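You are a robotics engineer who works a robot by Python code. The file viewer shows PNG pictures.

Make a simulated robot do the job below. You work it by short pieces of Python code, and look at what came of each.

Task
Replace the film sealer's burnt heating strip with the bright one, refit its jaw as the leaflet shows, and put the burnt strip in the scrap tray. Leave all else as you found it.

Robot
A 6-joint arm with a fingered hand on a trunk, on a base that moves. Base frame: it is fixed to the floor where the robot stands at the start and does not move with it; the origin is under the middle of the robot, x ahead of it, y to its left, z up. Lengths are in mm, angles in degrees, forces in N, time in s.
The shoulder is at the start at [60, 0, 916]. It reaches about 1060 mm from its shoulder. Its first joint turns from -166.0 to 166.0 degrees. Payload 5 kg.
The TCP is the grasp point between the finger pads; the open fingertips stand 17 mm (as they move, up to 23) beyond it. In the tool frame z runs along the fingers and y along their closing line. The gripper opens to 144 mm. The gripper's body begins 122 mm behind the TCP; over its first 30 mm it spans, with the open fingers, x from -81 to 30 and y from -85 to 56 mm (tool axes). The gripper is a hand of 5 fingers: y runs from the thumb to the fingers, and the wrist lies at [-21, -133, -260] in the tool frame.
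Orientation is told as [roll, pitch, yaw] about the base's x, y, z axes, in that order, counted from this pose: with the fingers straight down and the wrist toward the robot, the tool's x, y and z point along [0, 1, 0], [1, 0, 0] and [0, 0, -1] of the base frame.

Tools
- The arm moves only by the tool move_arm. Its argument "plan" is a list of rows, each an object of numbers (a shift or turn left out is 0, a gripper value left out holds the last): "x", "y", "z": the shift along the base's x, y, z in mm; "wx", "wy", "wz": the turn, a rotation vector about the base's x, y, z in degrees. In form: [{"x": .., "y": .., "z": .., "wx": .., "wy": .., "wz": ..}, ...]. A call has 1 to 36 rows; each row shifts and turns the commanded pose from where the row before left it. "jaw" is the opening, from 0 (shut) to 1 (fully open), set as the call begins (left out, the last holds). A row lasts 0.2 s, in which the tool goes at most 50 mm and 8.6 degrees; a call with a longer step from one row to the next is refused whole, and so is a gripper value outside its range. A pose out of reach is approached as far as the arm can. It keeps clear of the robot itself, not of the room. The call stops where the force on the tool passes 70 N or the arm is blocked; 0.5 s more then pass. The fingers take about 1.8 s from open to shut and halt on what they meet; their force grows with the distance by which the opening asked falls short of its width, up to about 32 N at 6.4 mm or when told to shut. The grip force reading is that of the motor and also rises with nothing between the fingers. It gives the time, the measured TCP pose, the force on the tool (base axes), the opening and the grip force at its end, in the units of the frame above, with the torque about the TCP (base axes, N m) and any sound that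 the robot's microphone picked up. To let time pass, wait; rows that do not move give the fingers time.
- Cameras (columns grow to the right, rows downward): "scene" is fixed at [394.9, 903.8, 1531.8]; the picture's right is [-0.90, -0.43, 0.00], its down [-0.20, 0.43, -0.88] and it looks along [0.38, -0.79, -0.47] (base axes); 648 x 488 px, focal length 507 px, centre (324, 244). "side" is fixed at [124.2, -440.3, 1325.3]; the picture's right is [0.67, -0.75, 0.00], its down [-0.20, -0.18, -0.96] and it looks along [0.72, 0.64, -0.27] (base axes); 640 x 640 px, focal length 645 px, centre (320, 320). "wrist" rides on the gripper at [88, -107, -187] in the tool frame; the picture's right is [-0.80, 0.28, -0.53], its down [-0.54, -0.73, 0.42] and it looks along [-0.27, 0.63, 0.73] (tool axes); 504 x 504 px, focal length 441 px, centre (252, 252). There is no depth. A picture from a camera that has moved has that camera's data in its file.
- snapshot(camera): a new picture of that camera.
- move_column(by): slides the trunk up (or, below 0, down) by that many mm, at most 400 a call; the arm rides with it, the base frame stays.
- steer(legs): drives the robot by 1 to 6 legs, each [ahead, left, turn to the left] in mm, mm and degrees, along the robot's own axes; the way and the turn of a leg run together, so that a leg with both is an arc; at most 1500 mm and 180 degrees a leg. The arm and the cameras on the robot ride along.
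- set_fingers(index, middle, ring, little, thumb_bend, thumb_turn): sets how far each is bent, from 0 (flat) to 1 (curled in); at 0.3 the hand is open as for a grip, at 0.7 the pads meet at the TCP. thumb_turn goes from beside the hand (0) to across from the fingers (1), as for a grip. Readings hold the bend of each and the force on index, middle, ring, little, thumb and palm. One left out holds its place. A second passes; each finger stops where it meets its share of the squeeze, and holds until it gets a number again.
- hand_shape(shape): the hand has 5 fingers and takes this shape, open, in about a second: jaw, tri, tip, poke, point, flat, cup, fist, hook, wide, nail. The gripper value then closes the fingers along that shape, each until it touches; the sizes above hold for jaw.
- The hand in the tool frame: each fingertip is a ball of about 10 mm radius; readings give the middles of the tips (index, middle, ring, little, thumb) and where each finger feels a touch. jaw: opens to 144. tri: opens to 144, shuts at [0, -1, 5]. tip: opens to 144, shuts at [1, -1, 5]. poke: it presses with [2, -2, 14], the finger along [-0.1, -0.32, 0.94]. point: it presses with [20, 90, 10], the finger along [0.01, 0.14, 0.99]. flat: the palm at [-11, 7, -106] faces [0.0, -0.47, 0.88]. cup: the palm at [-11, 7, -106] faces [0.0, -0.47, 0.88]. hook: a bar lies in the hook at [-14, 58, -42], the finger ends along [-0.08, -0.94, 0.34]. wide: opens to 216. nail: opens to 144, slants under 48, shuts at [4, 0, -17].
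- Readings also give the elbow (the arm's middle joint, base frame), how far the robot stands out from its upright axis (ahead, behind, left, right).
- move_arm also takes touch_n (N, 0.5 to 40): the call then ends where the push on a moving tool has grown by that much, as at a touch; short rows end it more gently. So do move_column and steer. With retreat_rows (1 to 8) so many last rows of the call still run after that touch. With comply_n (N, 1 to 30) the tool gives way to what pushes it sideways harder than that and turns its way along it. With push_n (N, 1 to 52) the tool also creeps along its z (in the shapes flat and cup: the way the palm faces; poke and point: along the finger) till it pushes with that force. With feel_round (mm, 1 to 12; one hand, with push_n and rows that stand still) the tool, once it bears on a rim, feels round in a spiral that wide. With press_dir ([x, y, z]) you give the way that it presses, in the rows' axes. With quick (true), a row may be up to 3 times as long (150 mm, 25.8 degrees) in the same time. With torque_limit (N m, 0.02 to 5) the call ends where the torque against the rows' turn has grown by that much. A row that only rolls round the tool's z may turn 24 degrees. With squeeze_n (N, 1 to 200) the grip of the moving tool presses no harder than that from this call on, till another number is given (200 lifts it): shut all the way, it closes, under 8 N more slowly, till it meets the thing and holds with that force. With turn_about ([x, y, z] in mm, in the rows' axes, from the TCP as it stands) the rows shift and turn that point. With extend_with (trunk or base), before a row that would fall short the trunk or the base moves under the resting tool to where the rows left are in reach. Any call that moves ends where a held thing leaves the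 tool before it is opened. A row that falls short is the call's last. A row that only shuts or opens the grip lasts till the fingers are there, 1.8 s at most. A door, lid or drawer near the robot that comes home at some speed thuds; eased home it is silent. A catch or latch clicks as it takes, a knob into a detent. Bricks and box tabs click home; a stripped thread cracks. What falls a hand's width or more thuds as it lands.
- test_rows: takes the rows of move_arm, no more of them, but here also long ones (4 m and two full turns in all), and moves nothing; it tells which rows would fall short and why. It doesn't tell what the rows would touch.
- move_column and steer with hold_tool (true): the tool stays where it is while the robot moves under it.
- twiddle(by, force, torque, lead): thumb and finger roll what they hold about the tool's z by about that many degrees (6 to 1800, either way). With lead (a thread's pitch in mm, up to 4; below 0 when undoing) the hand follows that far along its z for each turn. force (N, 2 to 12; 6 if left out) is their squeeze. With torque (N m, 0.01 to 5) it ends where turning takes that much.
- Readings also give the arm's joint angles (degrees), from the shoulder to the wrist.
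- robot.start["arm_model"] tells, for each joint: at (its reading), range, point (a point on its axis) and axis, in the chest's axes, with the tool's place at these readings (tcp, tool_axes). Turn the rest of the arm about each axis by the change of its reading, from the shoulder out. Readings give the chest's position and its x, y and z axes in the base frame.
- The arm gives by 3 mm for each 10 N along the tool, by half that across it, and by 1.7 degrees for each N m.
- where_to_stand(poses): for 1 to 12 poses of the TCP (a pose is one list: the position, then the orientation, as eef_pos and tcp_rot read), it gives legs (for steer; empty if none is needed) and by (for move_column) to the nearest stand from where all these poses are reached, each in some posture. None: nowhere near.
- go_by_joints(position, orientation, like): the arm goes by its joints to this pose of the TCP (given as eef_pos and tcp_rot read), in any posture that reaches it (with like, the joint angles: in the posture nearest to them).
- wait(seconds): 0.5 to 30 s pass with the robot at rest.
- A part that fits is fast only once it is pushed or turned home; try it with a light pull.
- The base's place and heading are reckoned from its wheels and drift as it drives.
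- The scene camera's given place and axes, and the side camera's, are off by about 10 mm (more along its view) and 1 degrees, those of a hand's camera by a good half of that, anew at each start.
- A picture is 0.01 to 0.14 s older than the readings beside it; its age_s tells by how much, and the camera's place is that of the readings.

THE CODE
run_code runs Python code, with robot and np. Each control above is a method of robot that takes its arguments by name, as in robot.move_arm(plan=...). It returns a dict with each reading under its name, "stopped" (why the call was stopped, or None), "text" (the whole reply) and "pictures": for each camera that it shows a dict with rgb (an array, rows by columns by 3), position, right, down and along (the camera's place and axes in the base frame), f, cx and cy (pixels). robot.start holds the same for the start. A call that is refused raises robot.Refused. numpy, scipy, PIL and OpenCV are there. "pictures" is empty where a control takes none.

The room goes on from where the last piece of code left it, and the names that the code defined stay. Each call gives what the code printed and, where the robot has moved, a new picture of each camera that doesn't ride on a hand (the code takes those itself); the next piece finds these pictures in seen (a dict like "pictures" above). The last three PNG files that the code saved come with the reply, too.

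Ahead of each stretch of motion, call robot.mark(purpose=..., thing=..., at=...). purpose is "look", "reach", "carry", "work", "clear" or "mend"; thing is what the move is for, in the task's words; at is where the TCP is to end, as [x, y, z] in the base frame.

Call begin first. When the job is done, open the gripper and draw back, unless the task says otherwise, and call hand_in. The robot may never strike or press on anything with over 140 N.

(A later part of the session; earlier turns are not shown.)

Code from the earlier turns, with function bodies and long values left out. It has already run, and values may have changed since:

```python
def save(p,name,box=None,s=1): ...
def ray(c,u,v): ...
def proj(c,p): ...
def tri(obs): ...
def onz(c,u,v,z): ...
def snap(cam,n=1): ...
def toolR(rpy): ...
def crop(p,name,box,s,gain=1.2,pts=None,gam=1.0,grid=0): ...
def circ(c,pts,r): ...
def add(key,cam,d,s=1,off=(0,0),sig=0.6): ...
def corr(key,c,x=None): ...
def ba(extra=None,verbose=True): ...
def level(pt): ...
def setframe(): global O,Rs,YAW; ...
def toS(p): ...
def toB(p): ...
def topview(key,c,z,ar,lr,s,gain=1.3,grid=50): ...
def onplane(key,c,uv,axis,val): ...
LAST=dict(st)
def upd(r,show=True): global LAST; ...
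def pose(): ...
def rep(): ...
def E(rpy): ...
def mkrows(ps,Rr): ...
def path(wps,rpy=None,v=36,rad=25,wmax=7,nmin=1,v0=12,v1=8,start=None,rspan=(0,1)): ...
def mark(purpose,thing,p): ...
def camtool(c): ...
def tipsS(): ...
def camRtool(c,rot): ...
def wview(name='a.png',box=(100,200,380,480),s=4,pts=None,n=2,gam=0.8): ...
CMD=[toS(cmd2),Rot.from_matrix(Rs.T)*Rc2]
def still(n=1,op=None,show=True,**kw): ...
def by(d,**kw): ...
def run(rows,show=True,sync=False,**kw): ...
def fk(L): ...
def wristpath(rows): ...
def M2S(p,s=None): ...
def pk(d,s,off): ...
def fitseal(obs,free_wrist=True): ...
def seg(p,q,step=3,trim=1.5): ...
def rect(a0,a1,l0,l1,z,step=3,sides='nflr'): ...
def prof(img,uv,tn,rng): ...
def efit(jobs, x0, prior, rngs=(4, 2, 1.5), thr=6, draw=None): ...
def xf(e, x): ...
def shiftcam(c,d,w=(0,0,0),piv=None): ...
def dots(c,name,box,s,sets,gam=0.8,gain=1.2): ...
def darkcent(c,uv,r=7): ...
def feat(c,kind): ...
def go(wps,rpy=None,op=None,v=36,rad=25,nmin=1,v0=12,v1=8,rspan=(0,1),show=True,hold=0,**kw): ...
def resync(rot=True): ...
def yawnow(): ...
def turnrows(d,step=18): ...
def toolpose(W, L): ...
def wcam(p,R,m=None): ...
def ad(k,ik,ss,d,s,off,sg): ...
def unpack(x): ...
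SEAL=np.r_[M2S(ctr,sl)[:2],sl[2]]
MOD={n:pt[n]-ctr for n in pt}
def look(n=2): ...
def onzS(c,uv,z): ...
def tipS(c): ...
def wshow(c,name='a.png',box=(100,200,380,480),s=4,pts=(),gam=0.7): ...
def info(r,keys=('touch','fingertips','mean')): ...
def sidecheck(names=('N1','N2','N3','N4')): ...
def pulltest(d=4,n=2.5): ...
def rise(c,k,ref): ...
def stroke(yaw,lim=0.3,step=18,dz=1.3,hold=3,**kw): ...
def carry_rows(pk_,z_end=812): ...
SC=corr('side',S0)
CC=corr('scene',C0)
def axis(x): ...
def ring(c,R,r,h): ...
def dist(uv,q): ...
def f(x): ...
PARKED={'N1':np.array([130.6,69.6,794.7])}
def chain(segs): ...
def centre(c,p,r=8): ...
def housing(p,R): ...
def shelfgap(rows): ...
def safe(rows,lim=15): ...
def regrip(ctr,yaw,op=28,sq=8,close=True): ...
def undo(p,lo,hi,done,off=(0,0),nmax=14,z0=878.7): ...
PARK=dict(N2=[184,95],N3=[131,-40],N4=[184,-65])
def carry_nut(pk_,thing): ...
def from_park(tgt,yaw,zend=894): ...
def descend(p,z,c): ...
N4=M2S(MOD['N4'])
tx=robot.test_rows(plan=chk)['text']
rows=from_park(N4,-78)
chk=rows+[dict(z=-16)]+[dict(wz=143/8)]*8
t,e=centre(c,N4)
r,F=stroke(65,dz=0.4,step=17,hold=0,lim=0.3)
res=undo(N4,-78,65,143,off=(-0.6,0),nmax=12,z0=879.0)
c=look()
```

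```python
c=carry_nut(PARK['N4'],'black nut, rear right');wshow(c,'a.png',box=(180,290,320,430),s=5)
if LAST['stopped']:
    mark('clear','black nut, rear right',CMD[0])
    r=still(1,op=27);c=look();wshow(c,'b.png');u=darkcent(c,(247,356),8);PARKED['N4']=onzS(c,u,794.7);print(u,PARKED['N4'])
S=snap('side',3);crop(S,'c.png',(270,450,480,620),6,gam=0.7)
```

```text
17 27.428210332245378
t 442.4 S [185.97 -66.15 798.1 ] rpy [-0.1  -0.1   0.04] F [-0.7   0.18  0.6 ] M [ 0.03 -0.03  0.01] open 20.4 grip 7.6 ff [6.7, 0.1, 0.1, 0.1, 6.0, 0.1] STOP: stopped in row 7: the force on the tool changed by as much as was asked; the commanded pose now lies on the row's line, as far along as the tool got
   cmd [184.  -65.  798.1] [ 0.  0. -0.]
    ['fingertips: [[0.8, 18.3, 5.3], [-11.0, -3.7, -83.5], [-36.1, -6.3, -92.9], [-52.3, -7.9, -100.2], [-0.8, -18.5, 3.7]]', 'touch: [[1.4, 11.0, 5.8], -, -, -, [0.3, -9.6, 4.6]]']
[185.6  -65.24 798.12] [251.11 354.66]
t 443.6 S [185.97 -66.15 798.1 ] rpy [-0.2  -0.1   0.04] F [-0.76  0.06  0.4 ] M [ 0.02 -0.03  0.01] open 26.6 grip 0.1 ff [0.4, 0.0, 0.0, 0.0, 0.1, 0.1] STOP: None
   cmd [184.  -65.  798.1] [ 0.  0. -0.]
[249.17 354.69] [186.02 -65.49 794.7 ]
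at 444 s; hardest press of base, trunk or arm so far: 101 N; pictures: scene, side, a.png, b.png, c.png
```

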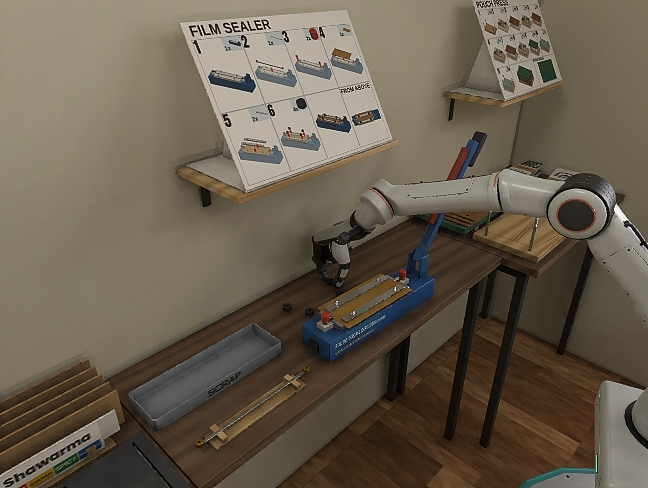

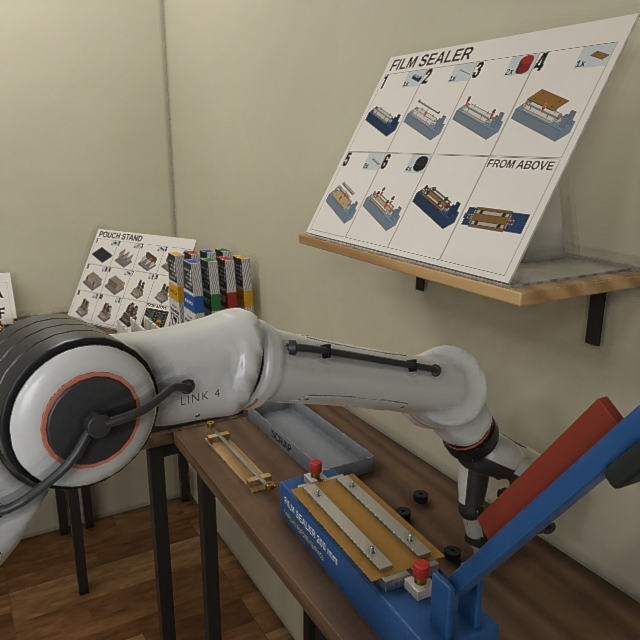

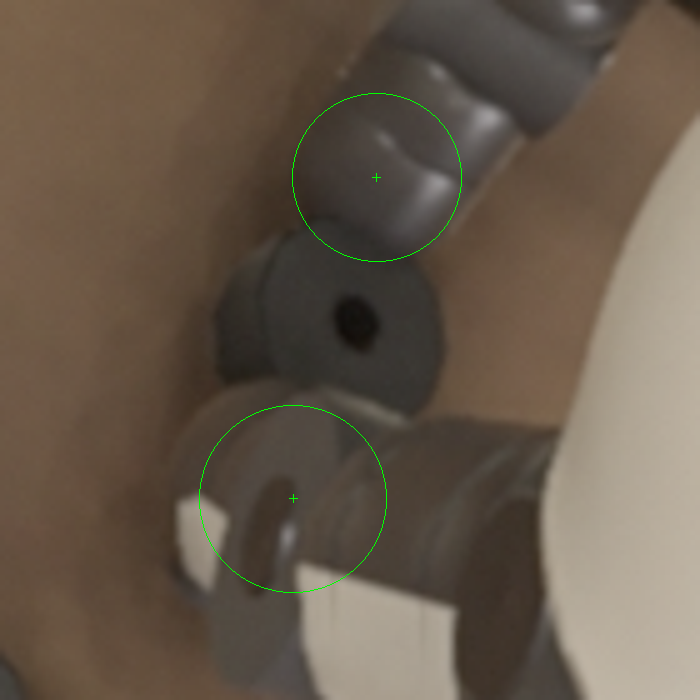

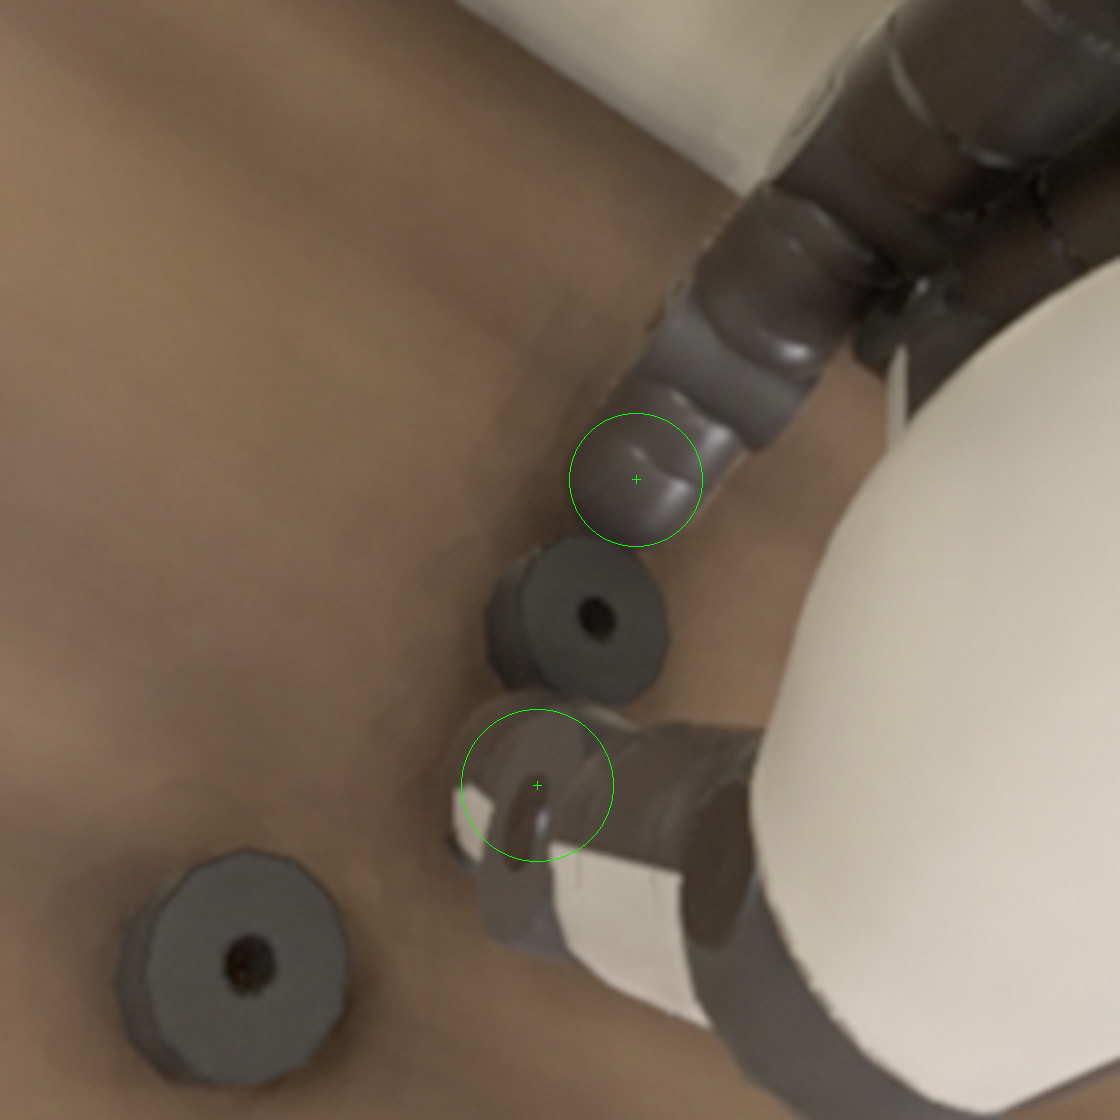

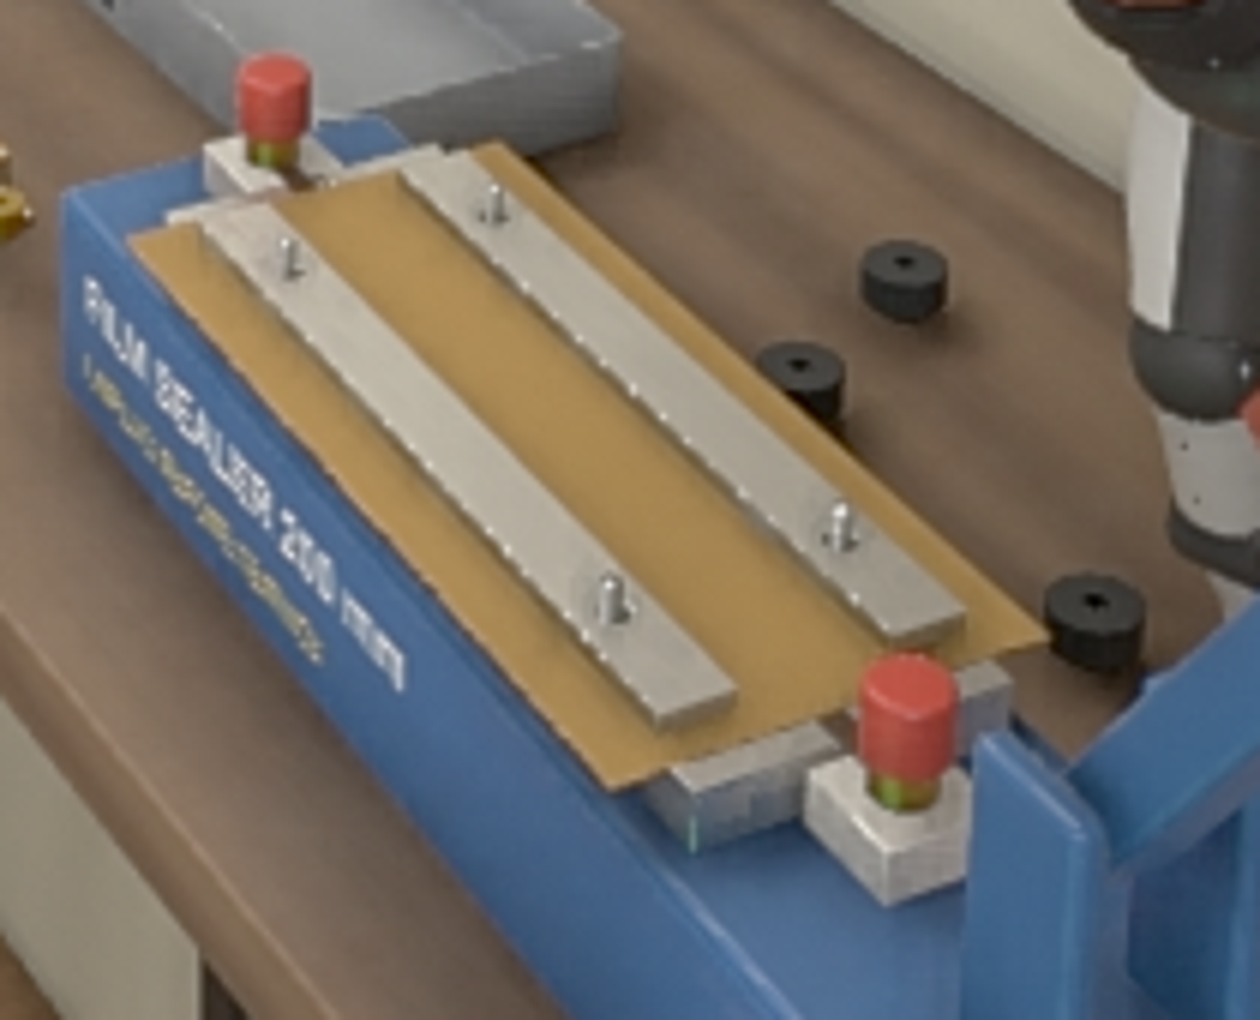

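```python
CMD[0]=np.array([185.6,-65.3,798.1])
BB=M2S([27,0,859.2]);BA=M2S([-27,0,859.2]);print(BB,BA)
mark('reach','rear clamp bar',[BB[0],BB[1],850])
p=CMD[0].copy()
rows=chain([([[p[0],p[1],824],[131,-55,826],[126,-40,900],[BB[0]+10,BB[1]-3,915]],[0,0,SEAL[2]],dict(v0=8,v1=12,v=34,rad=16))])
r=run(safe(rows))
r=upd(robot.hand_shape(shape='nail'));info(r)
r=go([[BB[0],BB[1],885]],op=28,hold=2);info(r)
c=look();wshow(c,'a.png',pts=[BB])
S=snap('side',3);crop(S,'b.png',(310,420,450,540),9,gam=0.7,pts=circ(SC,toB(tipS(c)[[0,4]]),9))
C=snap('scene',3);crop(C,'c.png',(310,230,420,330),10,gam=0.7,pts=circ(CC,toB(tipS(c)[[0,4]]),9))
```

```text
[ 37.6    2.13 859.2 ] [-16.33   4.87 859.2 ]
t 446.1 S [ 47.63  -0.39 915.2 ] rpy [-0.3  -0.2  -2.86] F [ 0.32 -0.31 -0.2 ] M [-0.01 -0.    0.  ] open 28.8 grip 0.1 ff [0.0, 0.0, 0.0, 0.1, 0.0, 0.0] STOP: None
   cmd [ 47.6   -0.87 915.  ] [ 0.    0.   -2.91]
t 447.0 S [ 47.54  -0.42 915.2 ] rpy [-0.3  -0.1  -2.86] F [ 0.26 -0.76  0.3 ] M [-0.03 -0.02 -0.05] open 135.7 grip 0.0 ff [0.0, 0.1, 0.0, 0.0, 0.1, 0.0] STOP: None
    ['fingertips: [[0.7, 79.3, 5.2], [-11.7, -6.0, -67.5], [-35.0, -9.9, -79.2], [-50.8, -11.9, -88.5], [0.0, -82.1, 2.9]]']
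t 448.6 S [ 37.36   3.39 885.  ] rpy [-0.3  -0.1  -2.86] F [0.09 0.66 0.  ] M [-0.03 -0.02 -0.01] open 47.0 grip 0.1 ff [0.0, 0.0, 0.1, 0.0, 0.1, 0.0] STOP: None
   cmd [ 37.6    2.13 885.  ] [ 0.    0.   -2.91]
    ['mean force: [-0.07, 0.17, -0.34]', 'fingertips: [[1.7, 32.3, -15.0], [-11.7, -6.0, -67.5], [-35.0, -9.9, -79.2], [-50.8, -11.9, -88.5], [0.5, -38.5, -12.2]]']
at 449 s; hardest press of base, trunk or arm so far: 101 N; pictures: scene, side, a.png, b.png, c.png
```

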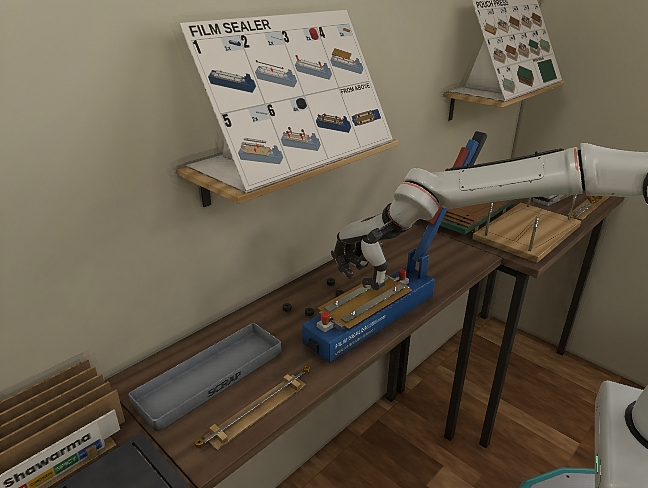

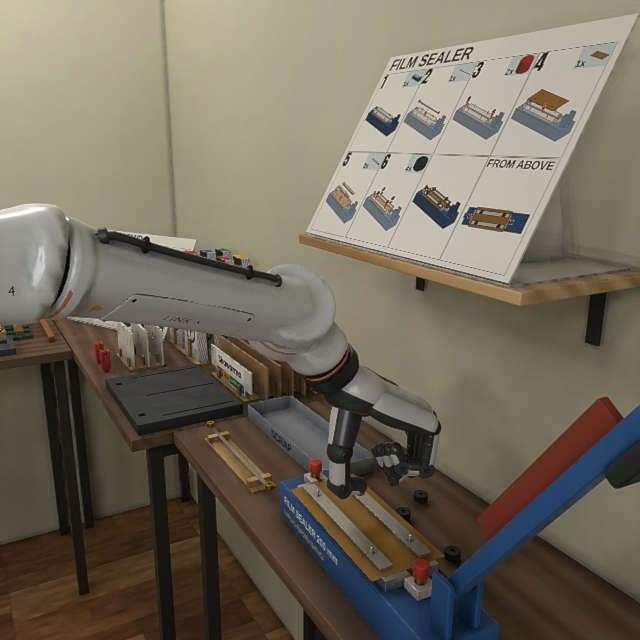

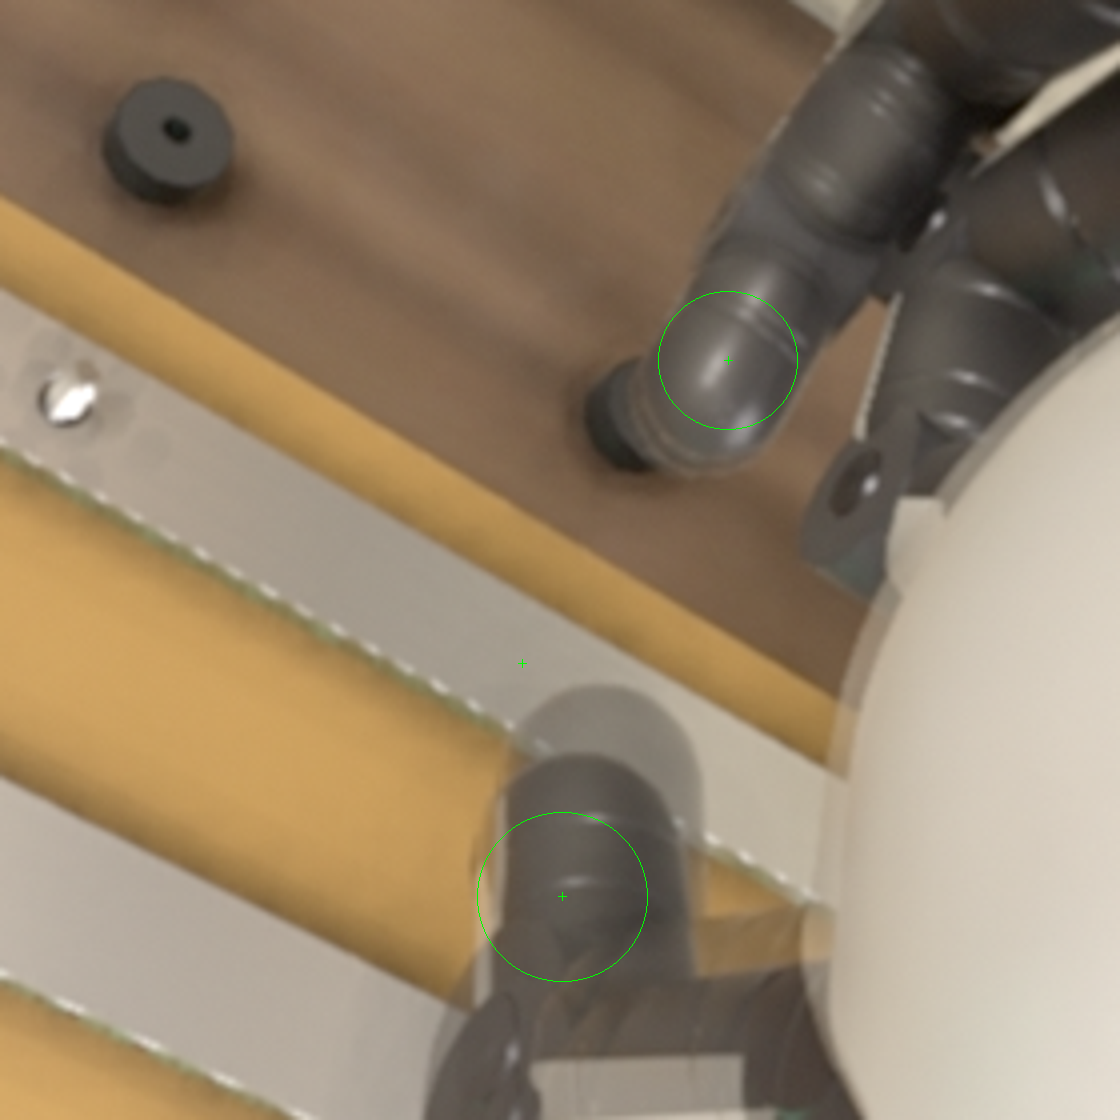

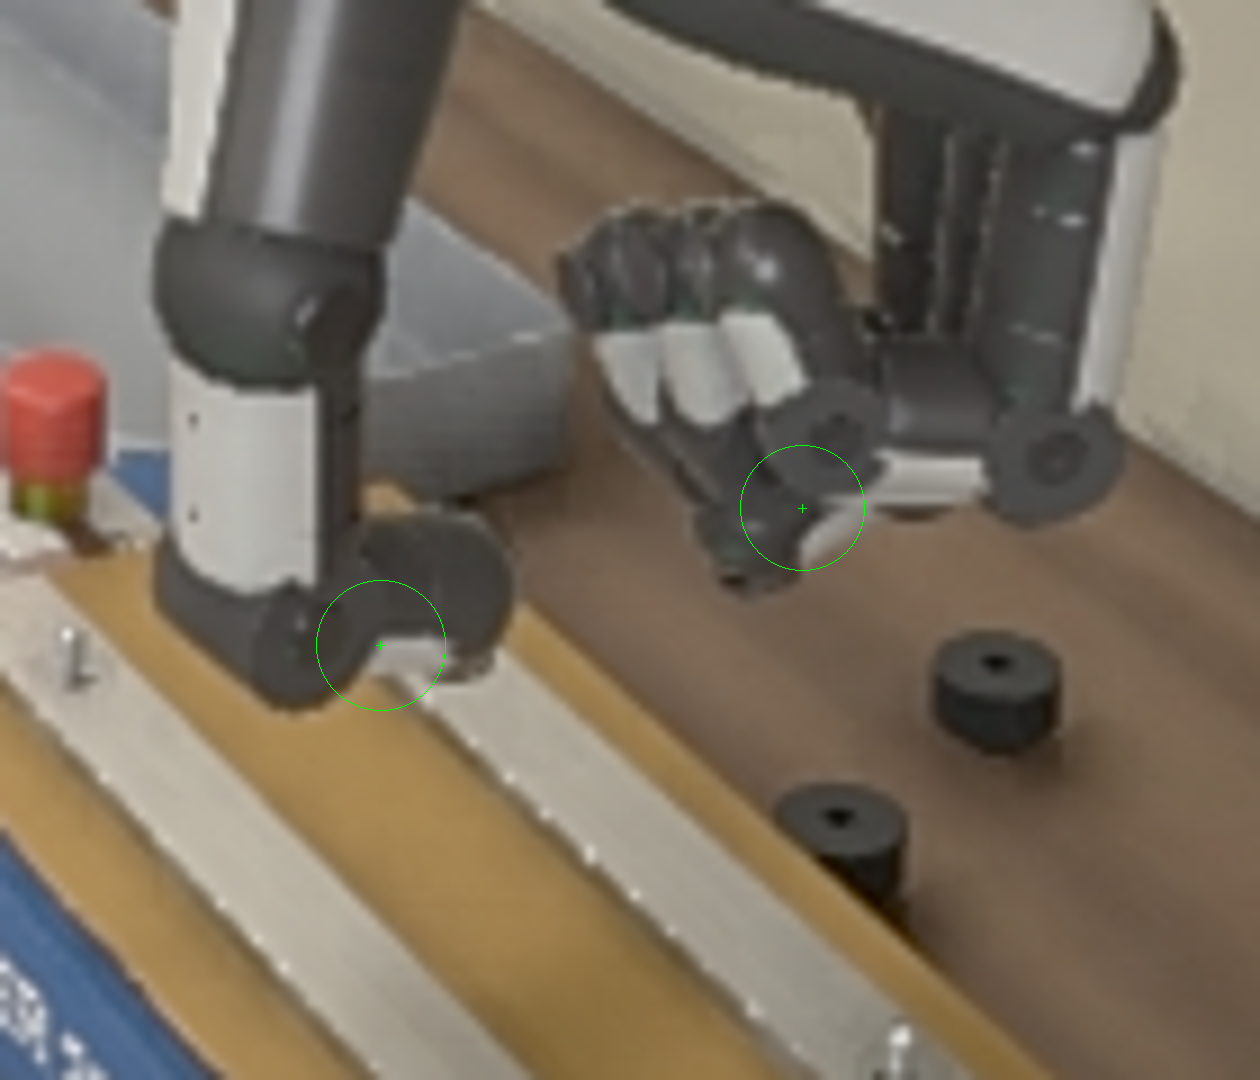

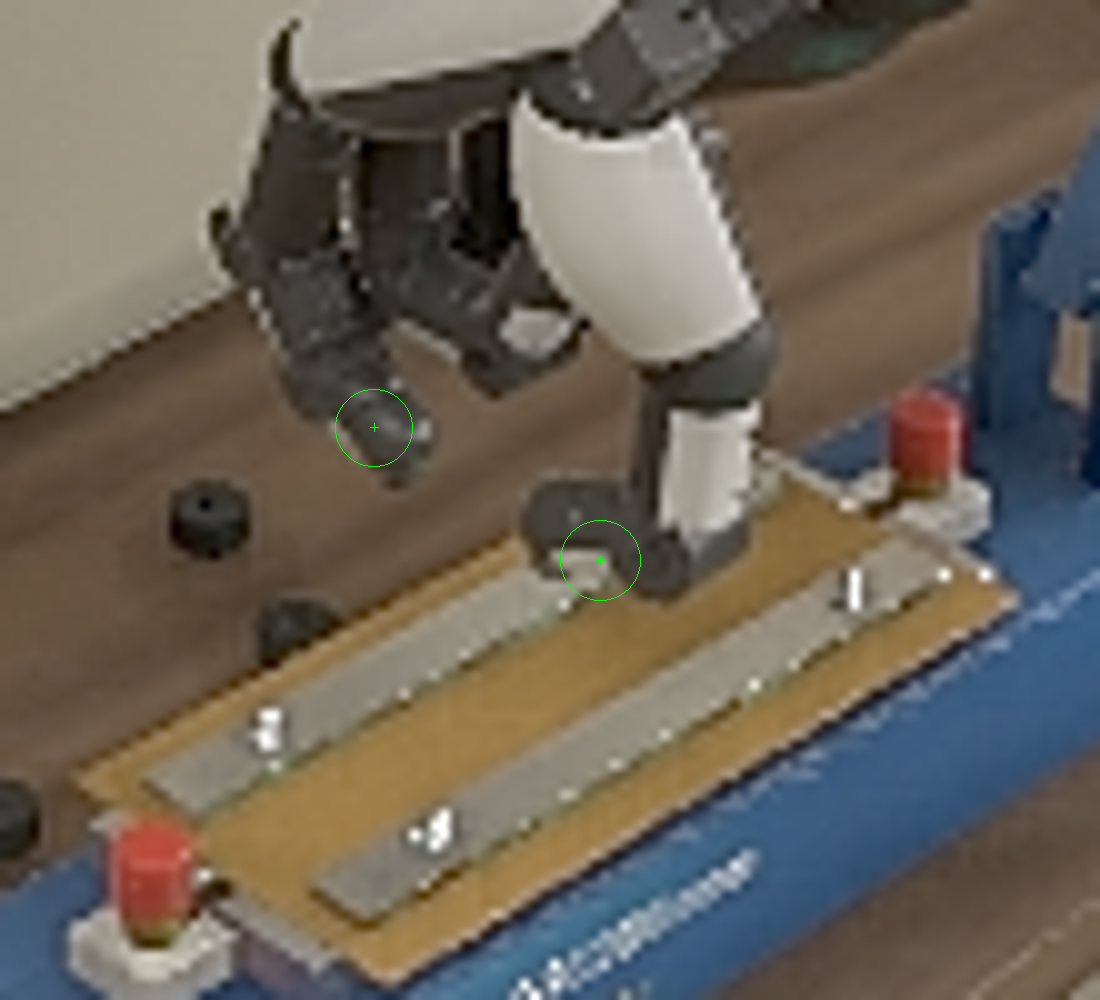

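```python
mark('reach','front clamp bar',[BA[0],BA[1],852])
r=go([[BA[0]+1,BA[1]-3,868]],hold=1);info(r)
c=look(3);wshow(c,'a.png',pts=[BA]);print(c['tcp'],tipS(c)[[0,4]])
S=snap('side',3);crop(S,'b.png',(290,450,410,550),10,gam=0.7,pts=circ(SC,toB(tipS(c)[[0,4]]),9))
C=snap('scene',3);crop(C,'c.png',(330,255,420,330),13,gam=0.7,pts=circ(CC,toB(tipS(c)[[0,4]]),9))
```

```text
t 450.1 S [-15.27   0.34 868.1 ] rpy [ 0.1  -0.2  -2.86] F [-0.51  0.25  0.1 ] M [ 0.01 -0.01 -0.01] open 27.8 grip 0.1 ff [0.1, 0.0, 0.0, 0.1, 0.0, 0.1] STOP: None
   cmd [-15.33   1.87 868.  ] [ 0.    0.   -2.91]
    ['fingertips: [[3.5, 23.5, -16.5], [-12.6, -6.1, -68.2], [-34.7, -10.2, -77.8], [-51.7, -11.4, -88.4], [3.3, -25.2, -18.1]]']
[-16.32   1.09 868.16] [[  7.27   3.38 884.76]
 [-41.39   5.6  886.18]]
at 450 s; hardest press of base, trunk or arm so far: 101 N; pictures: scene, side, a.png, b.png, c.png
```

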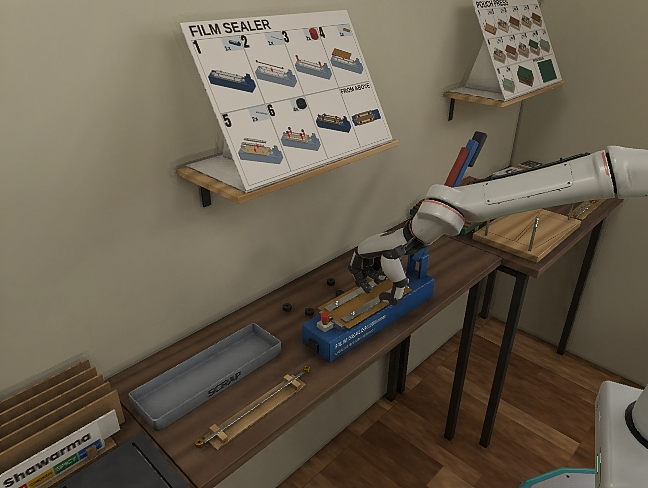

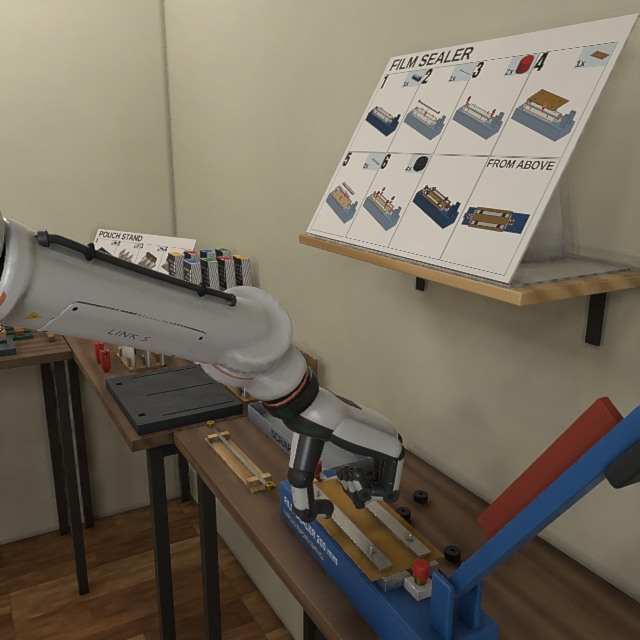

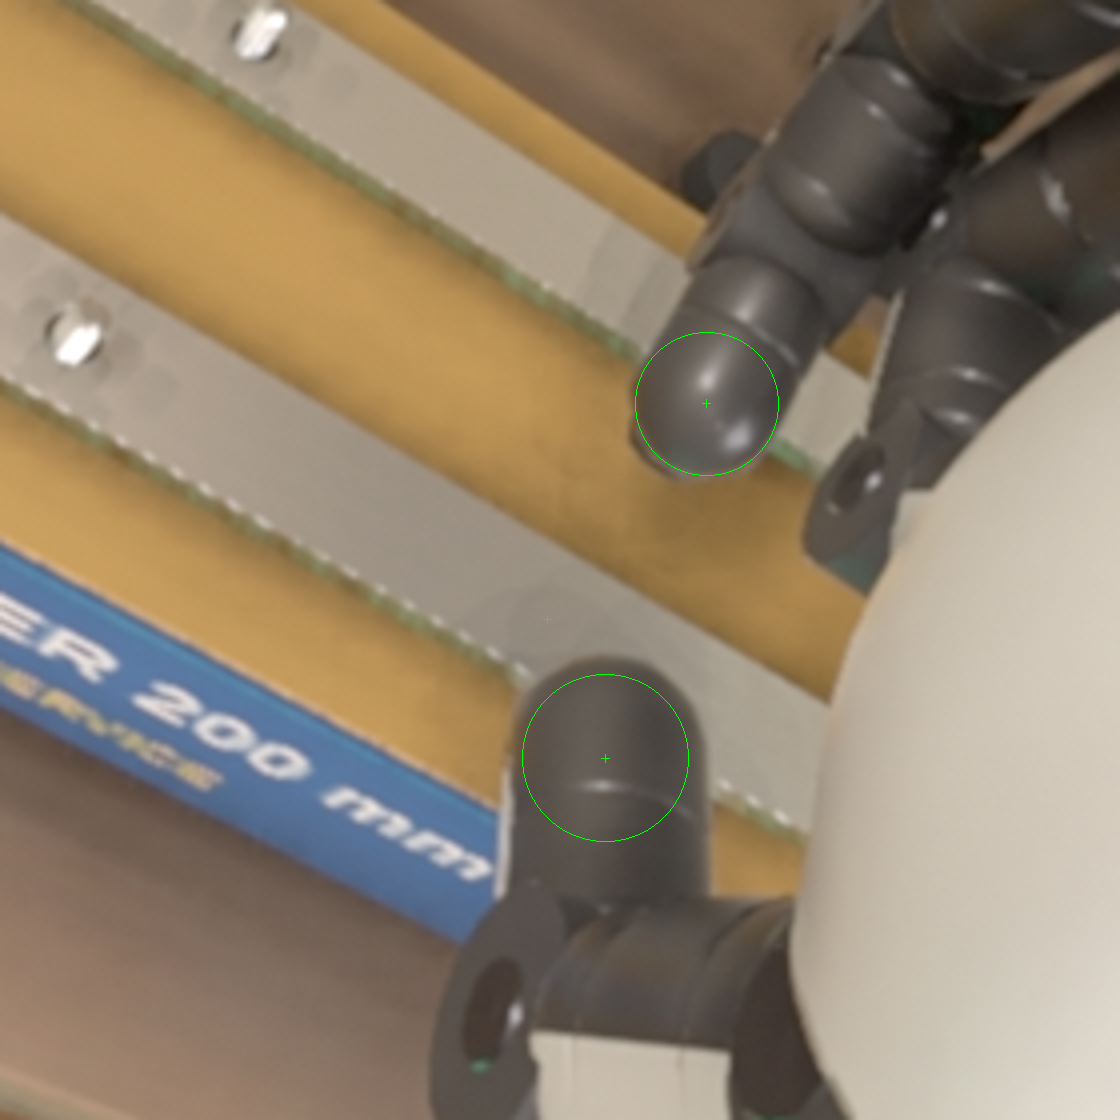

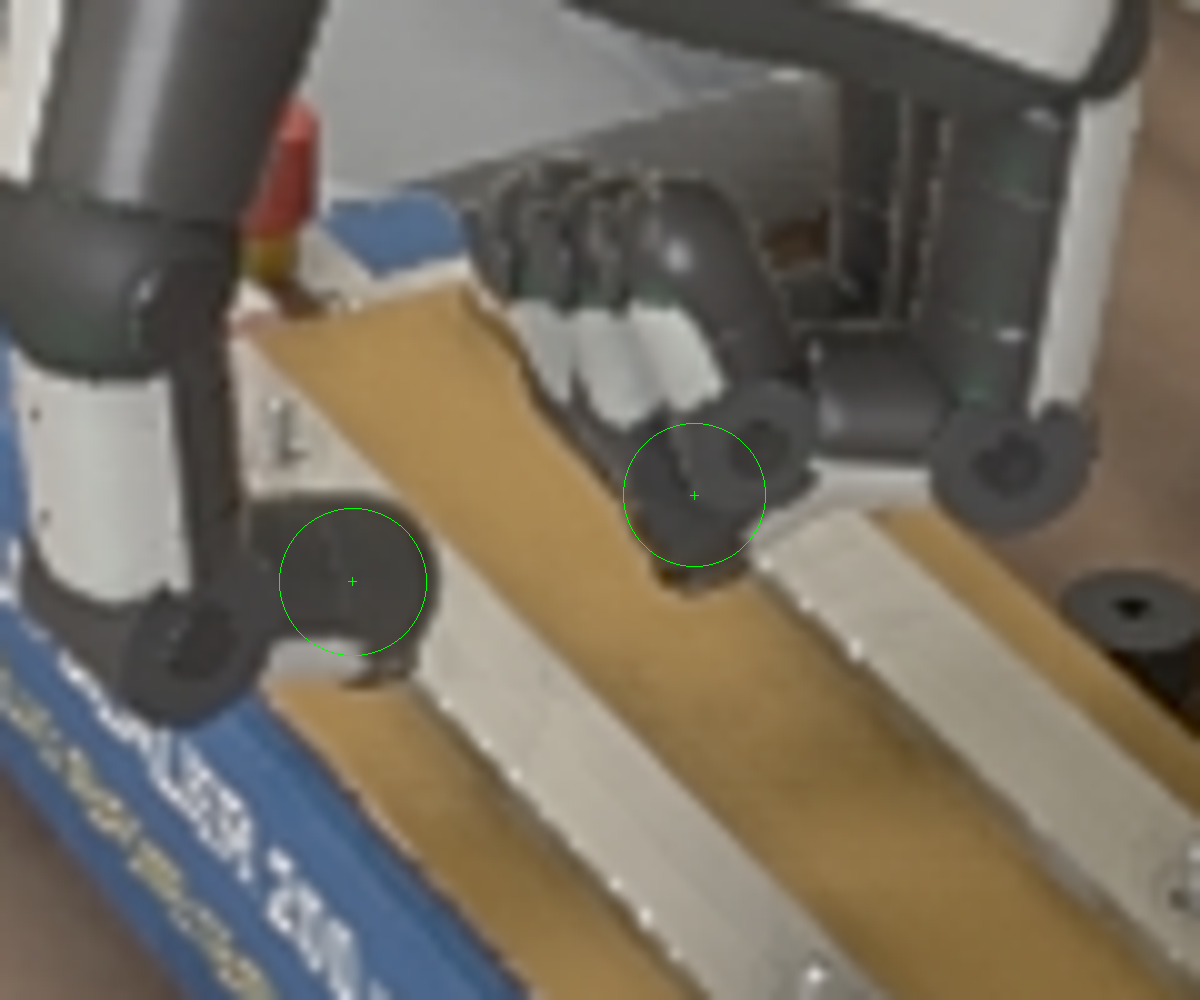

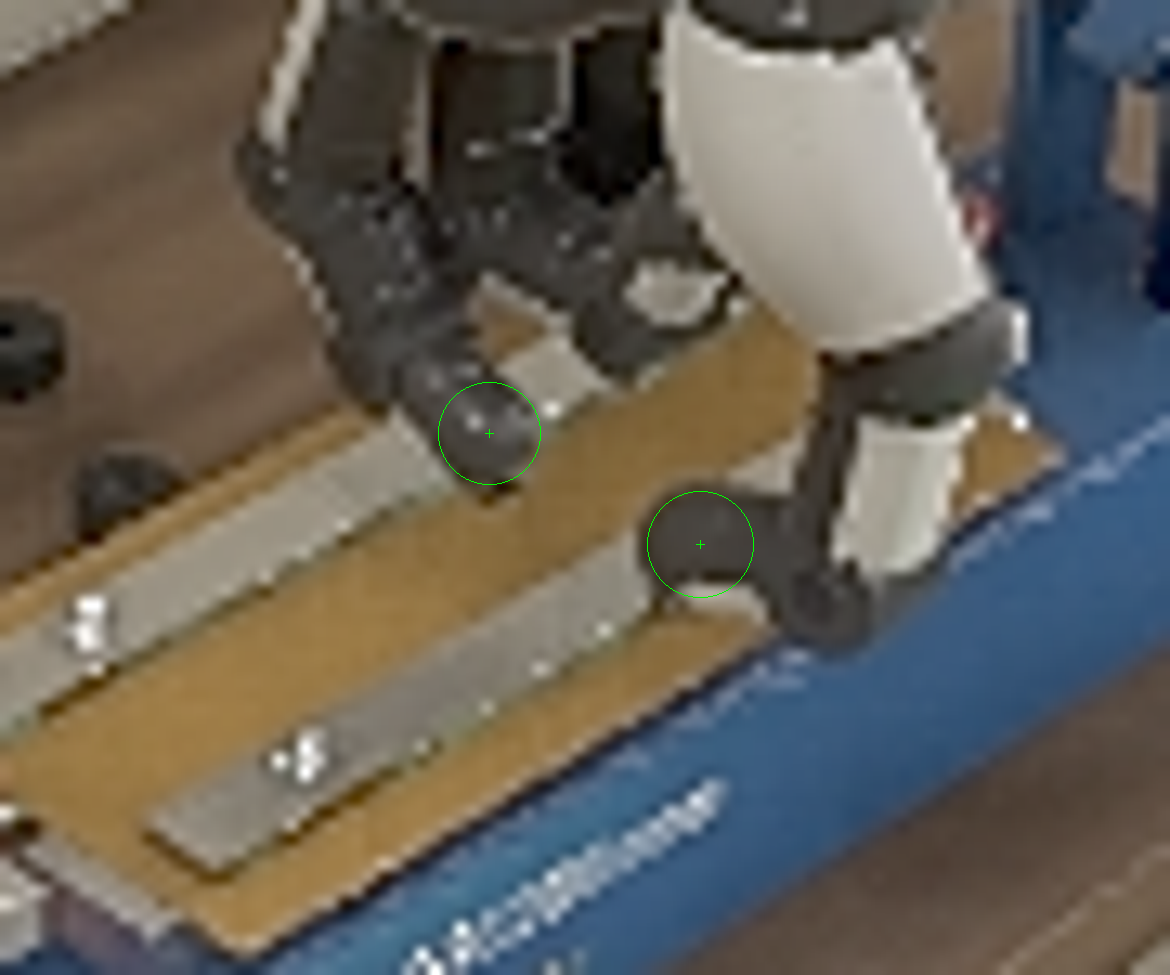

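```python
CMD[0]=np.array([-15.8,1.1,868.1])
r=go([[-15.6,1.4,856],[-15.6,1.4,845]],op=24,v=4,v0=4,v1=1,rad=1,touch_n=2.5);info(r)
c=look(2);wshow(c,'a.png',pts=[BA]);print(c['tcp'],tipS(c)[[0,4]])
S=snap('side',3);crop(S,'b.png',(290,460,410,560),10,gam=0.7)
C=snap('scene',3);crop(C,'c.png',(330,260,420,335),13,gam=0.7)
```

```text
t 452.1 S [-14.43   1.58 850.9 ] rpy [ 0.1   0.   -2.86] F [ 0.45 -0.38  1.3 ] M [0.03 0.02 0.  ] open 23.4 grip 0.1 ff [0.8, 0.0, 0.1, 0.0, 0.0, 0.0] STOP: stopped in row 7: the force on the tool changed by as much as was asked; the commanded pose now lies on the row's line, as far along as the tool got
   cmd [-15.6   1.4 850.9] [ 0.    0.   -2.91]
    ['fingertips: [[4.0, 21.9, -15.8], [-11.9, -5.0, -67.1], [-36.0, -10.0, -78.9], [-51.7, -11.4, -88.4], [2.5, -23.1, -18.1]]', 'touch: [[9.2, 16.4, -5.6], -, -, -, -]']
[-14.87   2.66 850.33] [[  7.21   5.55 866.13]
 [-37.81   6.26 868.45]]
at 452 s; hardest press of base, trunk or arm so far: 101 N; pictures: scene, side, a.png, b.png, c.png
```

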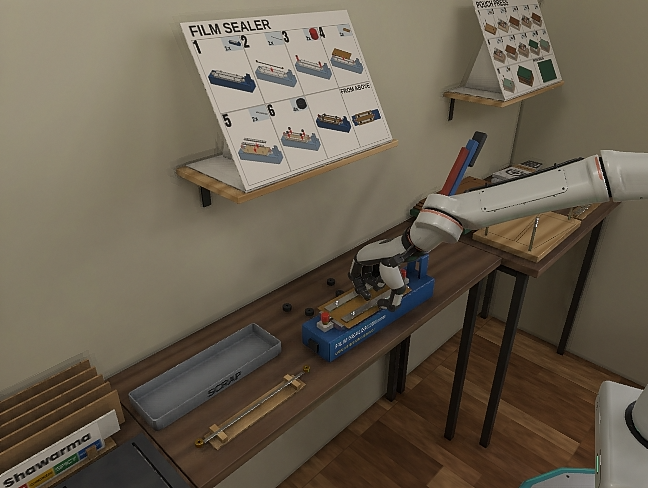

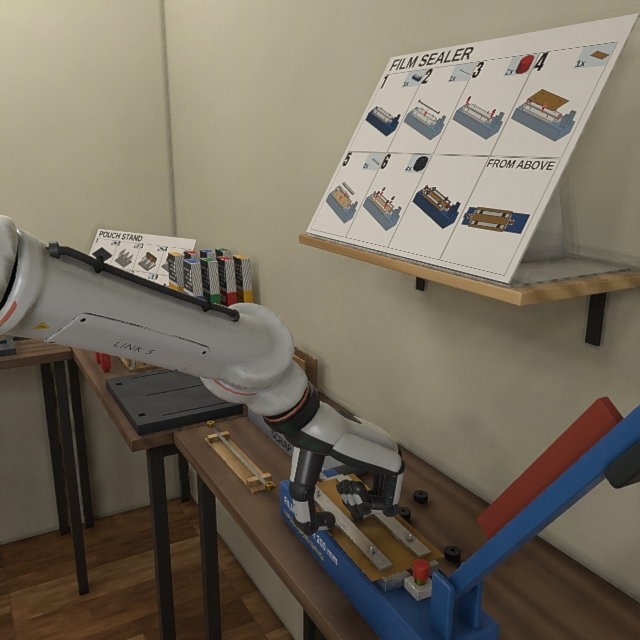

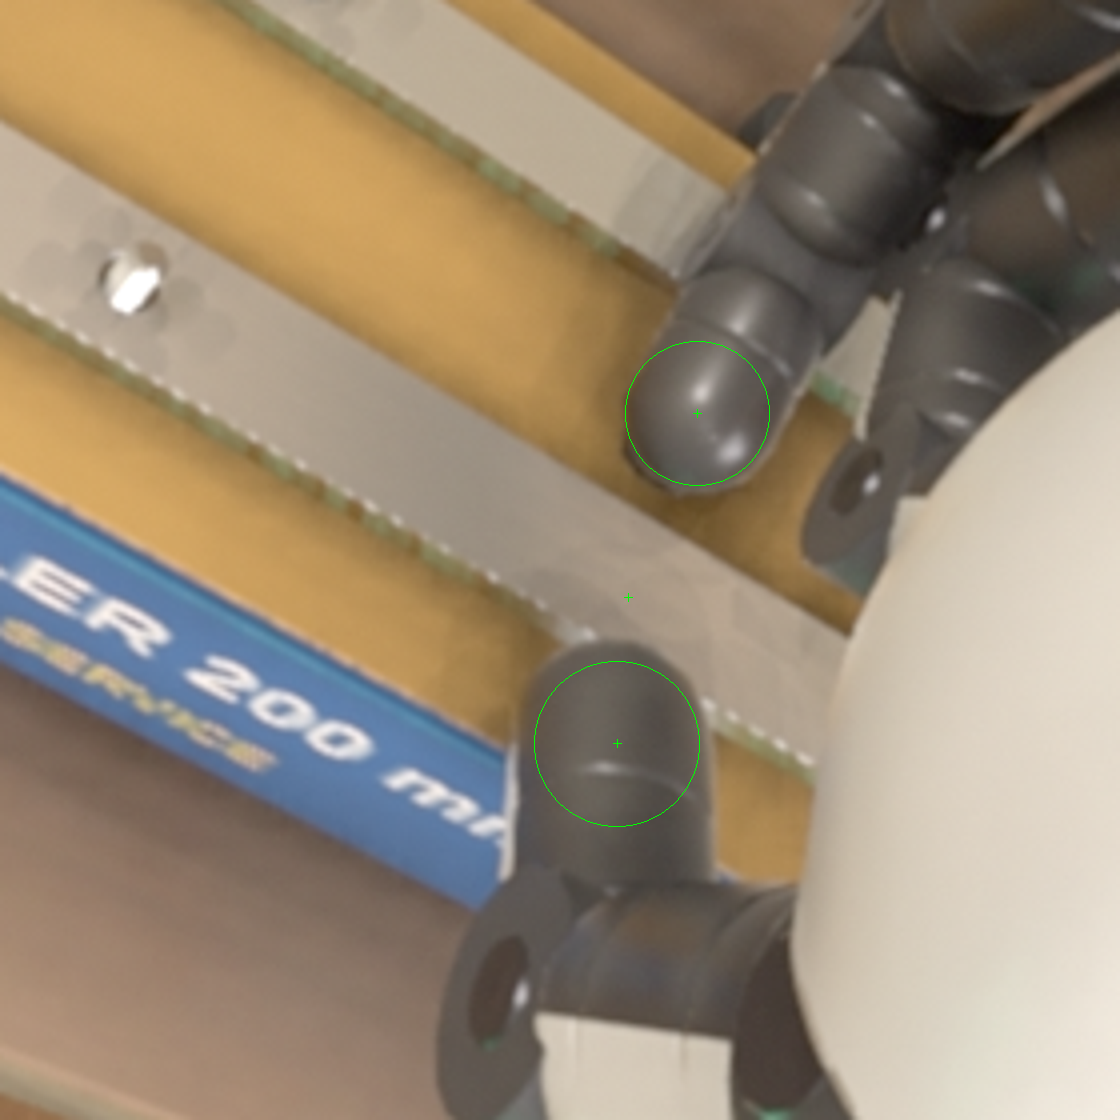

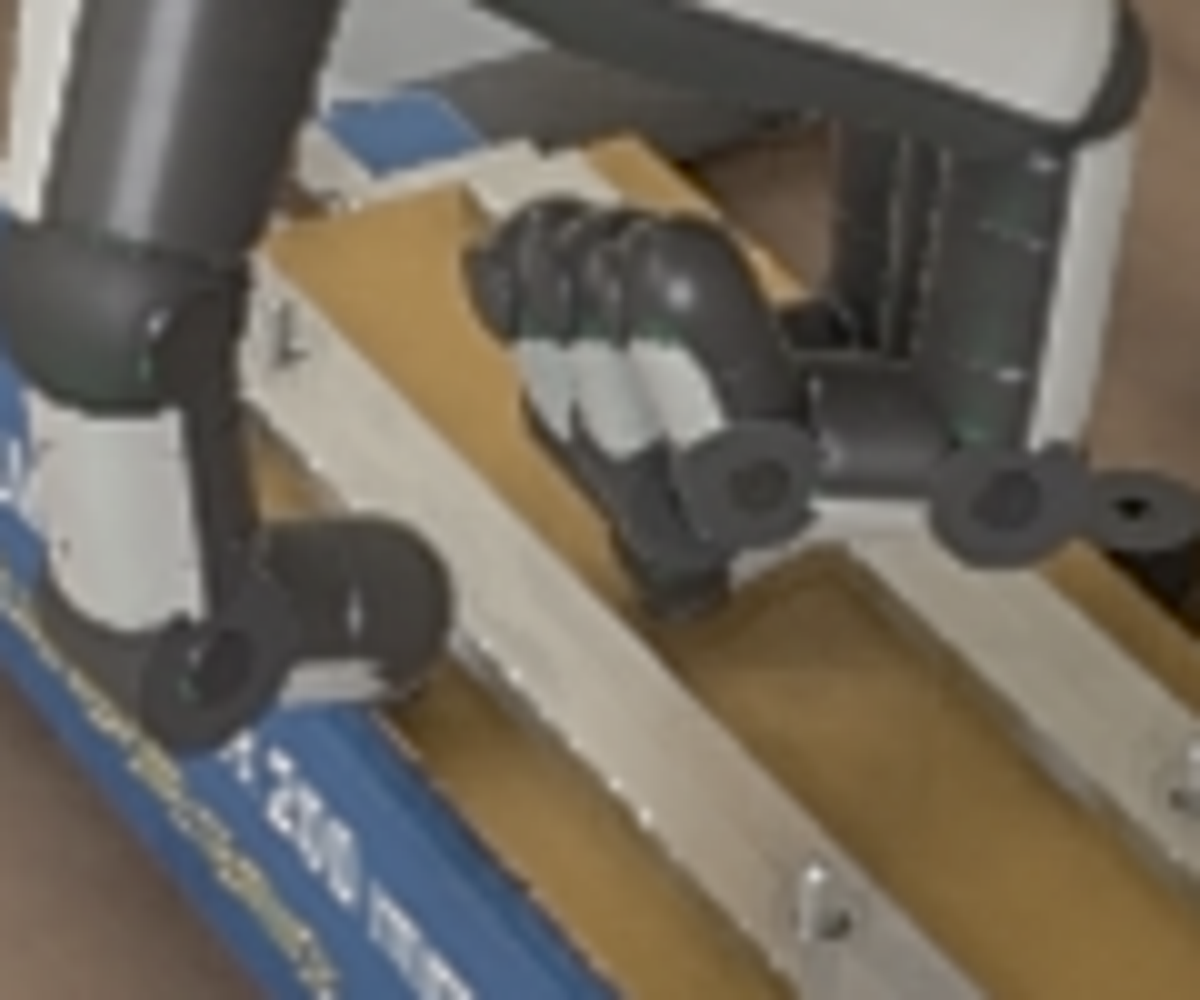

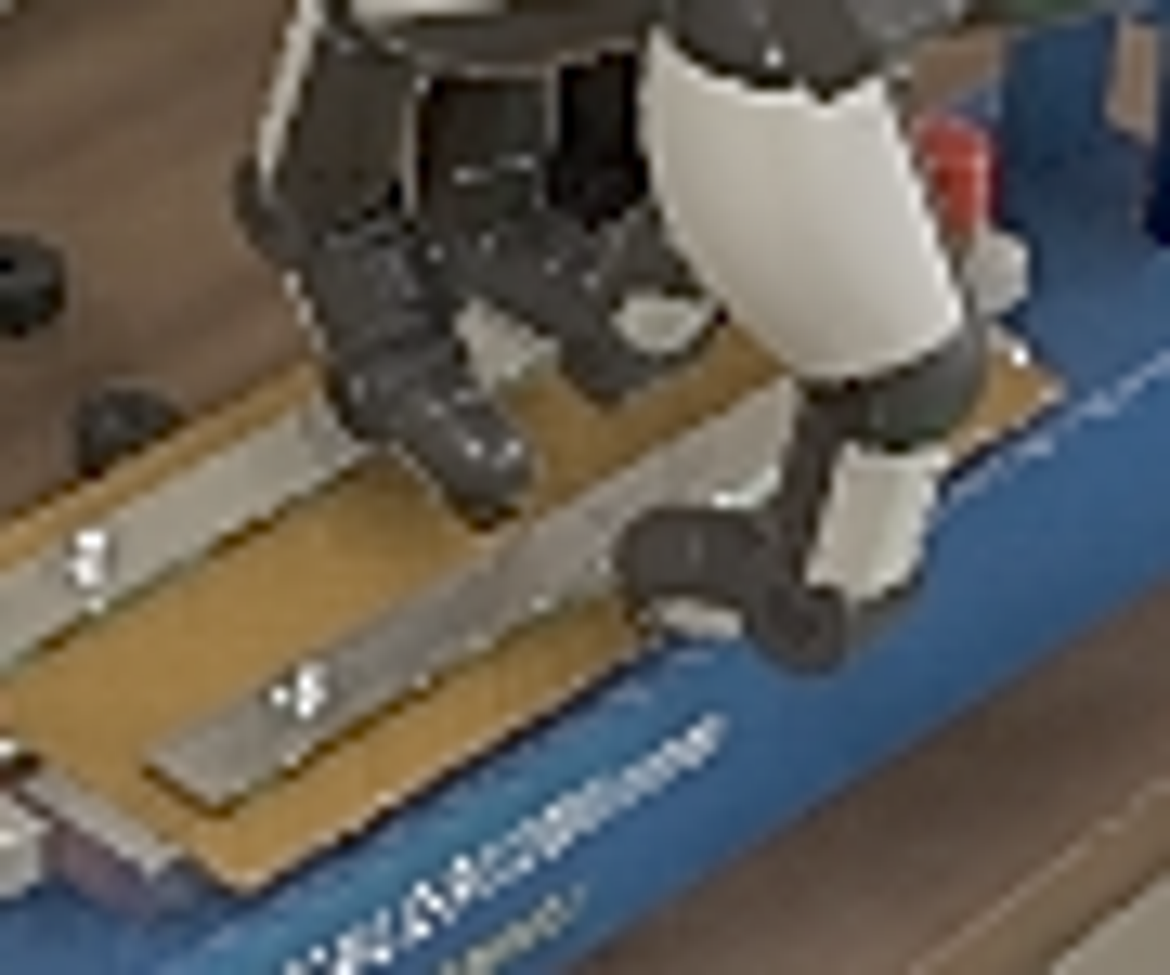

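```python
r=still(2,op=0,squeeze_n=6,push_n=2);info(r)
c=look(2);wshow(c,'a.png',pts=[BA]);print(c['tcp'],tipS(c)[[0,4]]);BAgrip=c
S=snap('side',3);crop(S,'b.png',(290,460,410,560),10,gam=0.7)
```

```text
t 453.6 S [-15.69   1.57 849.5 ] rpy [ 0.1   0.   -2.86] F [ 1.02 -0.82  0.  ] M [-0.01  0.01 -0.04] open 11.7 grip 6.2 ff [5.6, 0.0, 0.0, 0.1, 5.3, 0.0] STOP: None
   cmd [-15.6   1.4 849.5] [ 0.    0.   -2.91]
    ['mean force: [0.4, -0.03, 0.49]', 'fingertips: [[4.7, 15.2, -16.7], [-12.0, -6.1, -75.8], [-35.2, -10.3, -87.1], [-51.3, -10.1, -95.0], [2.8, -18.4, -17.3]]', 'touch: [[0.1, 8.5, -8.9], -, -, -, [-2.2, -9.3, -6.9]]']
[-15.33   2.67 849.35] [[  0.09   6.58 866.04]
 [-33.56   6.36 866.66]]
at 454 s; hardest press of base, trunk or arm so far: 101 N; pictures: scene, side, a.png, b.png
```

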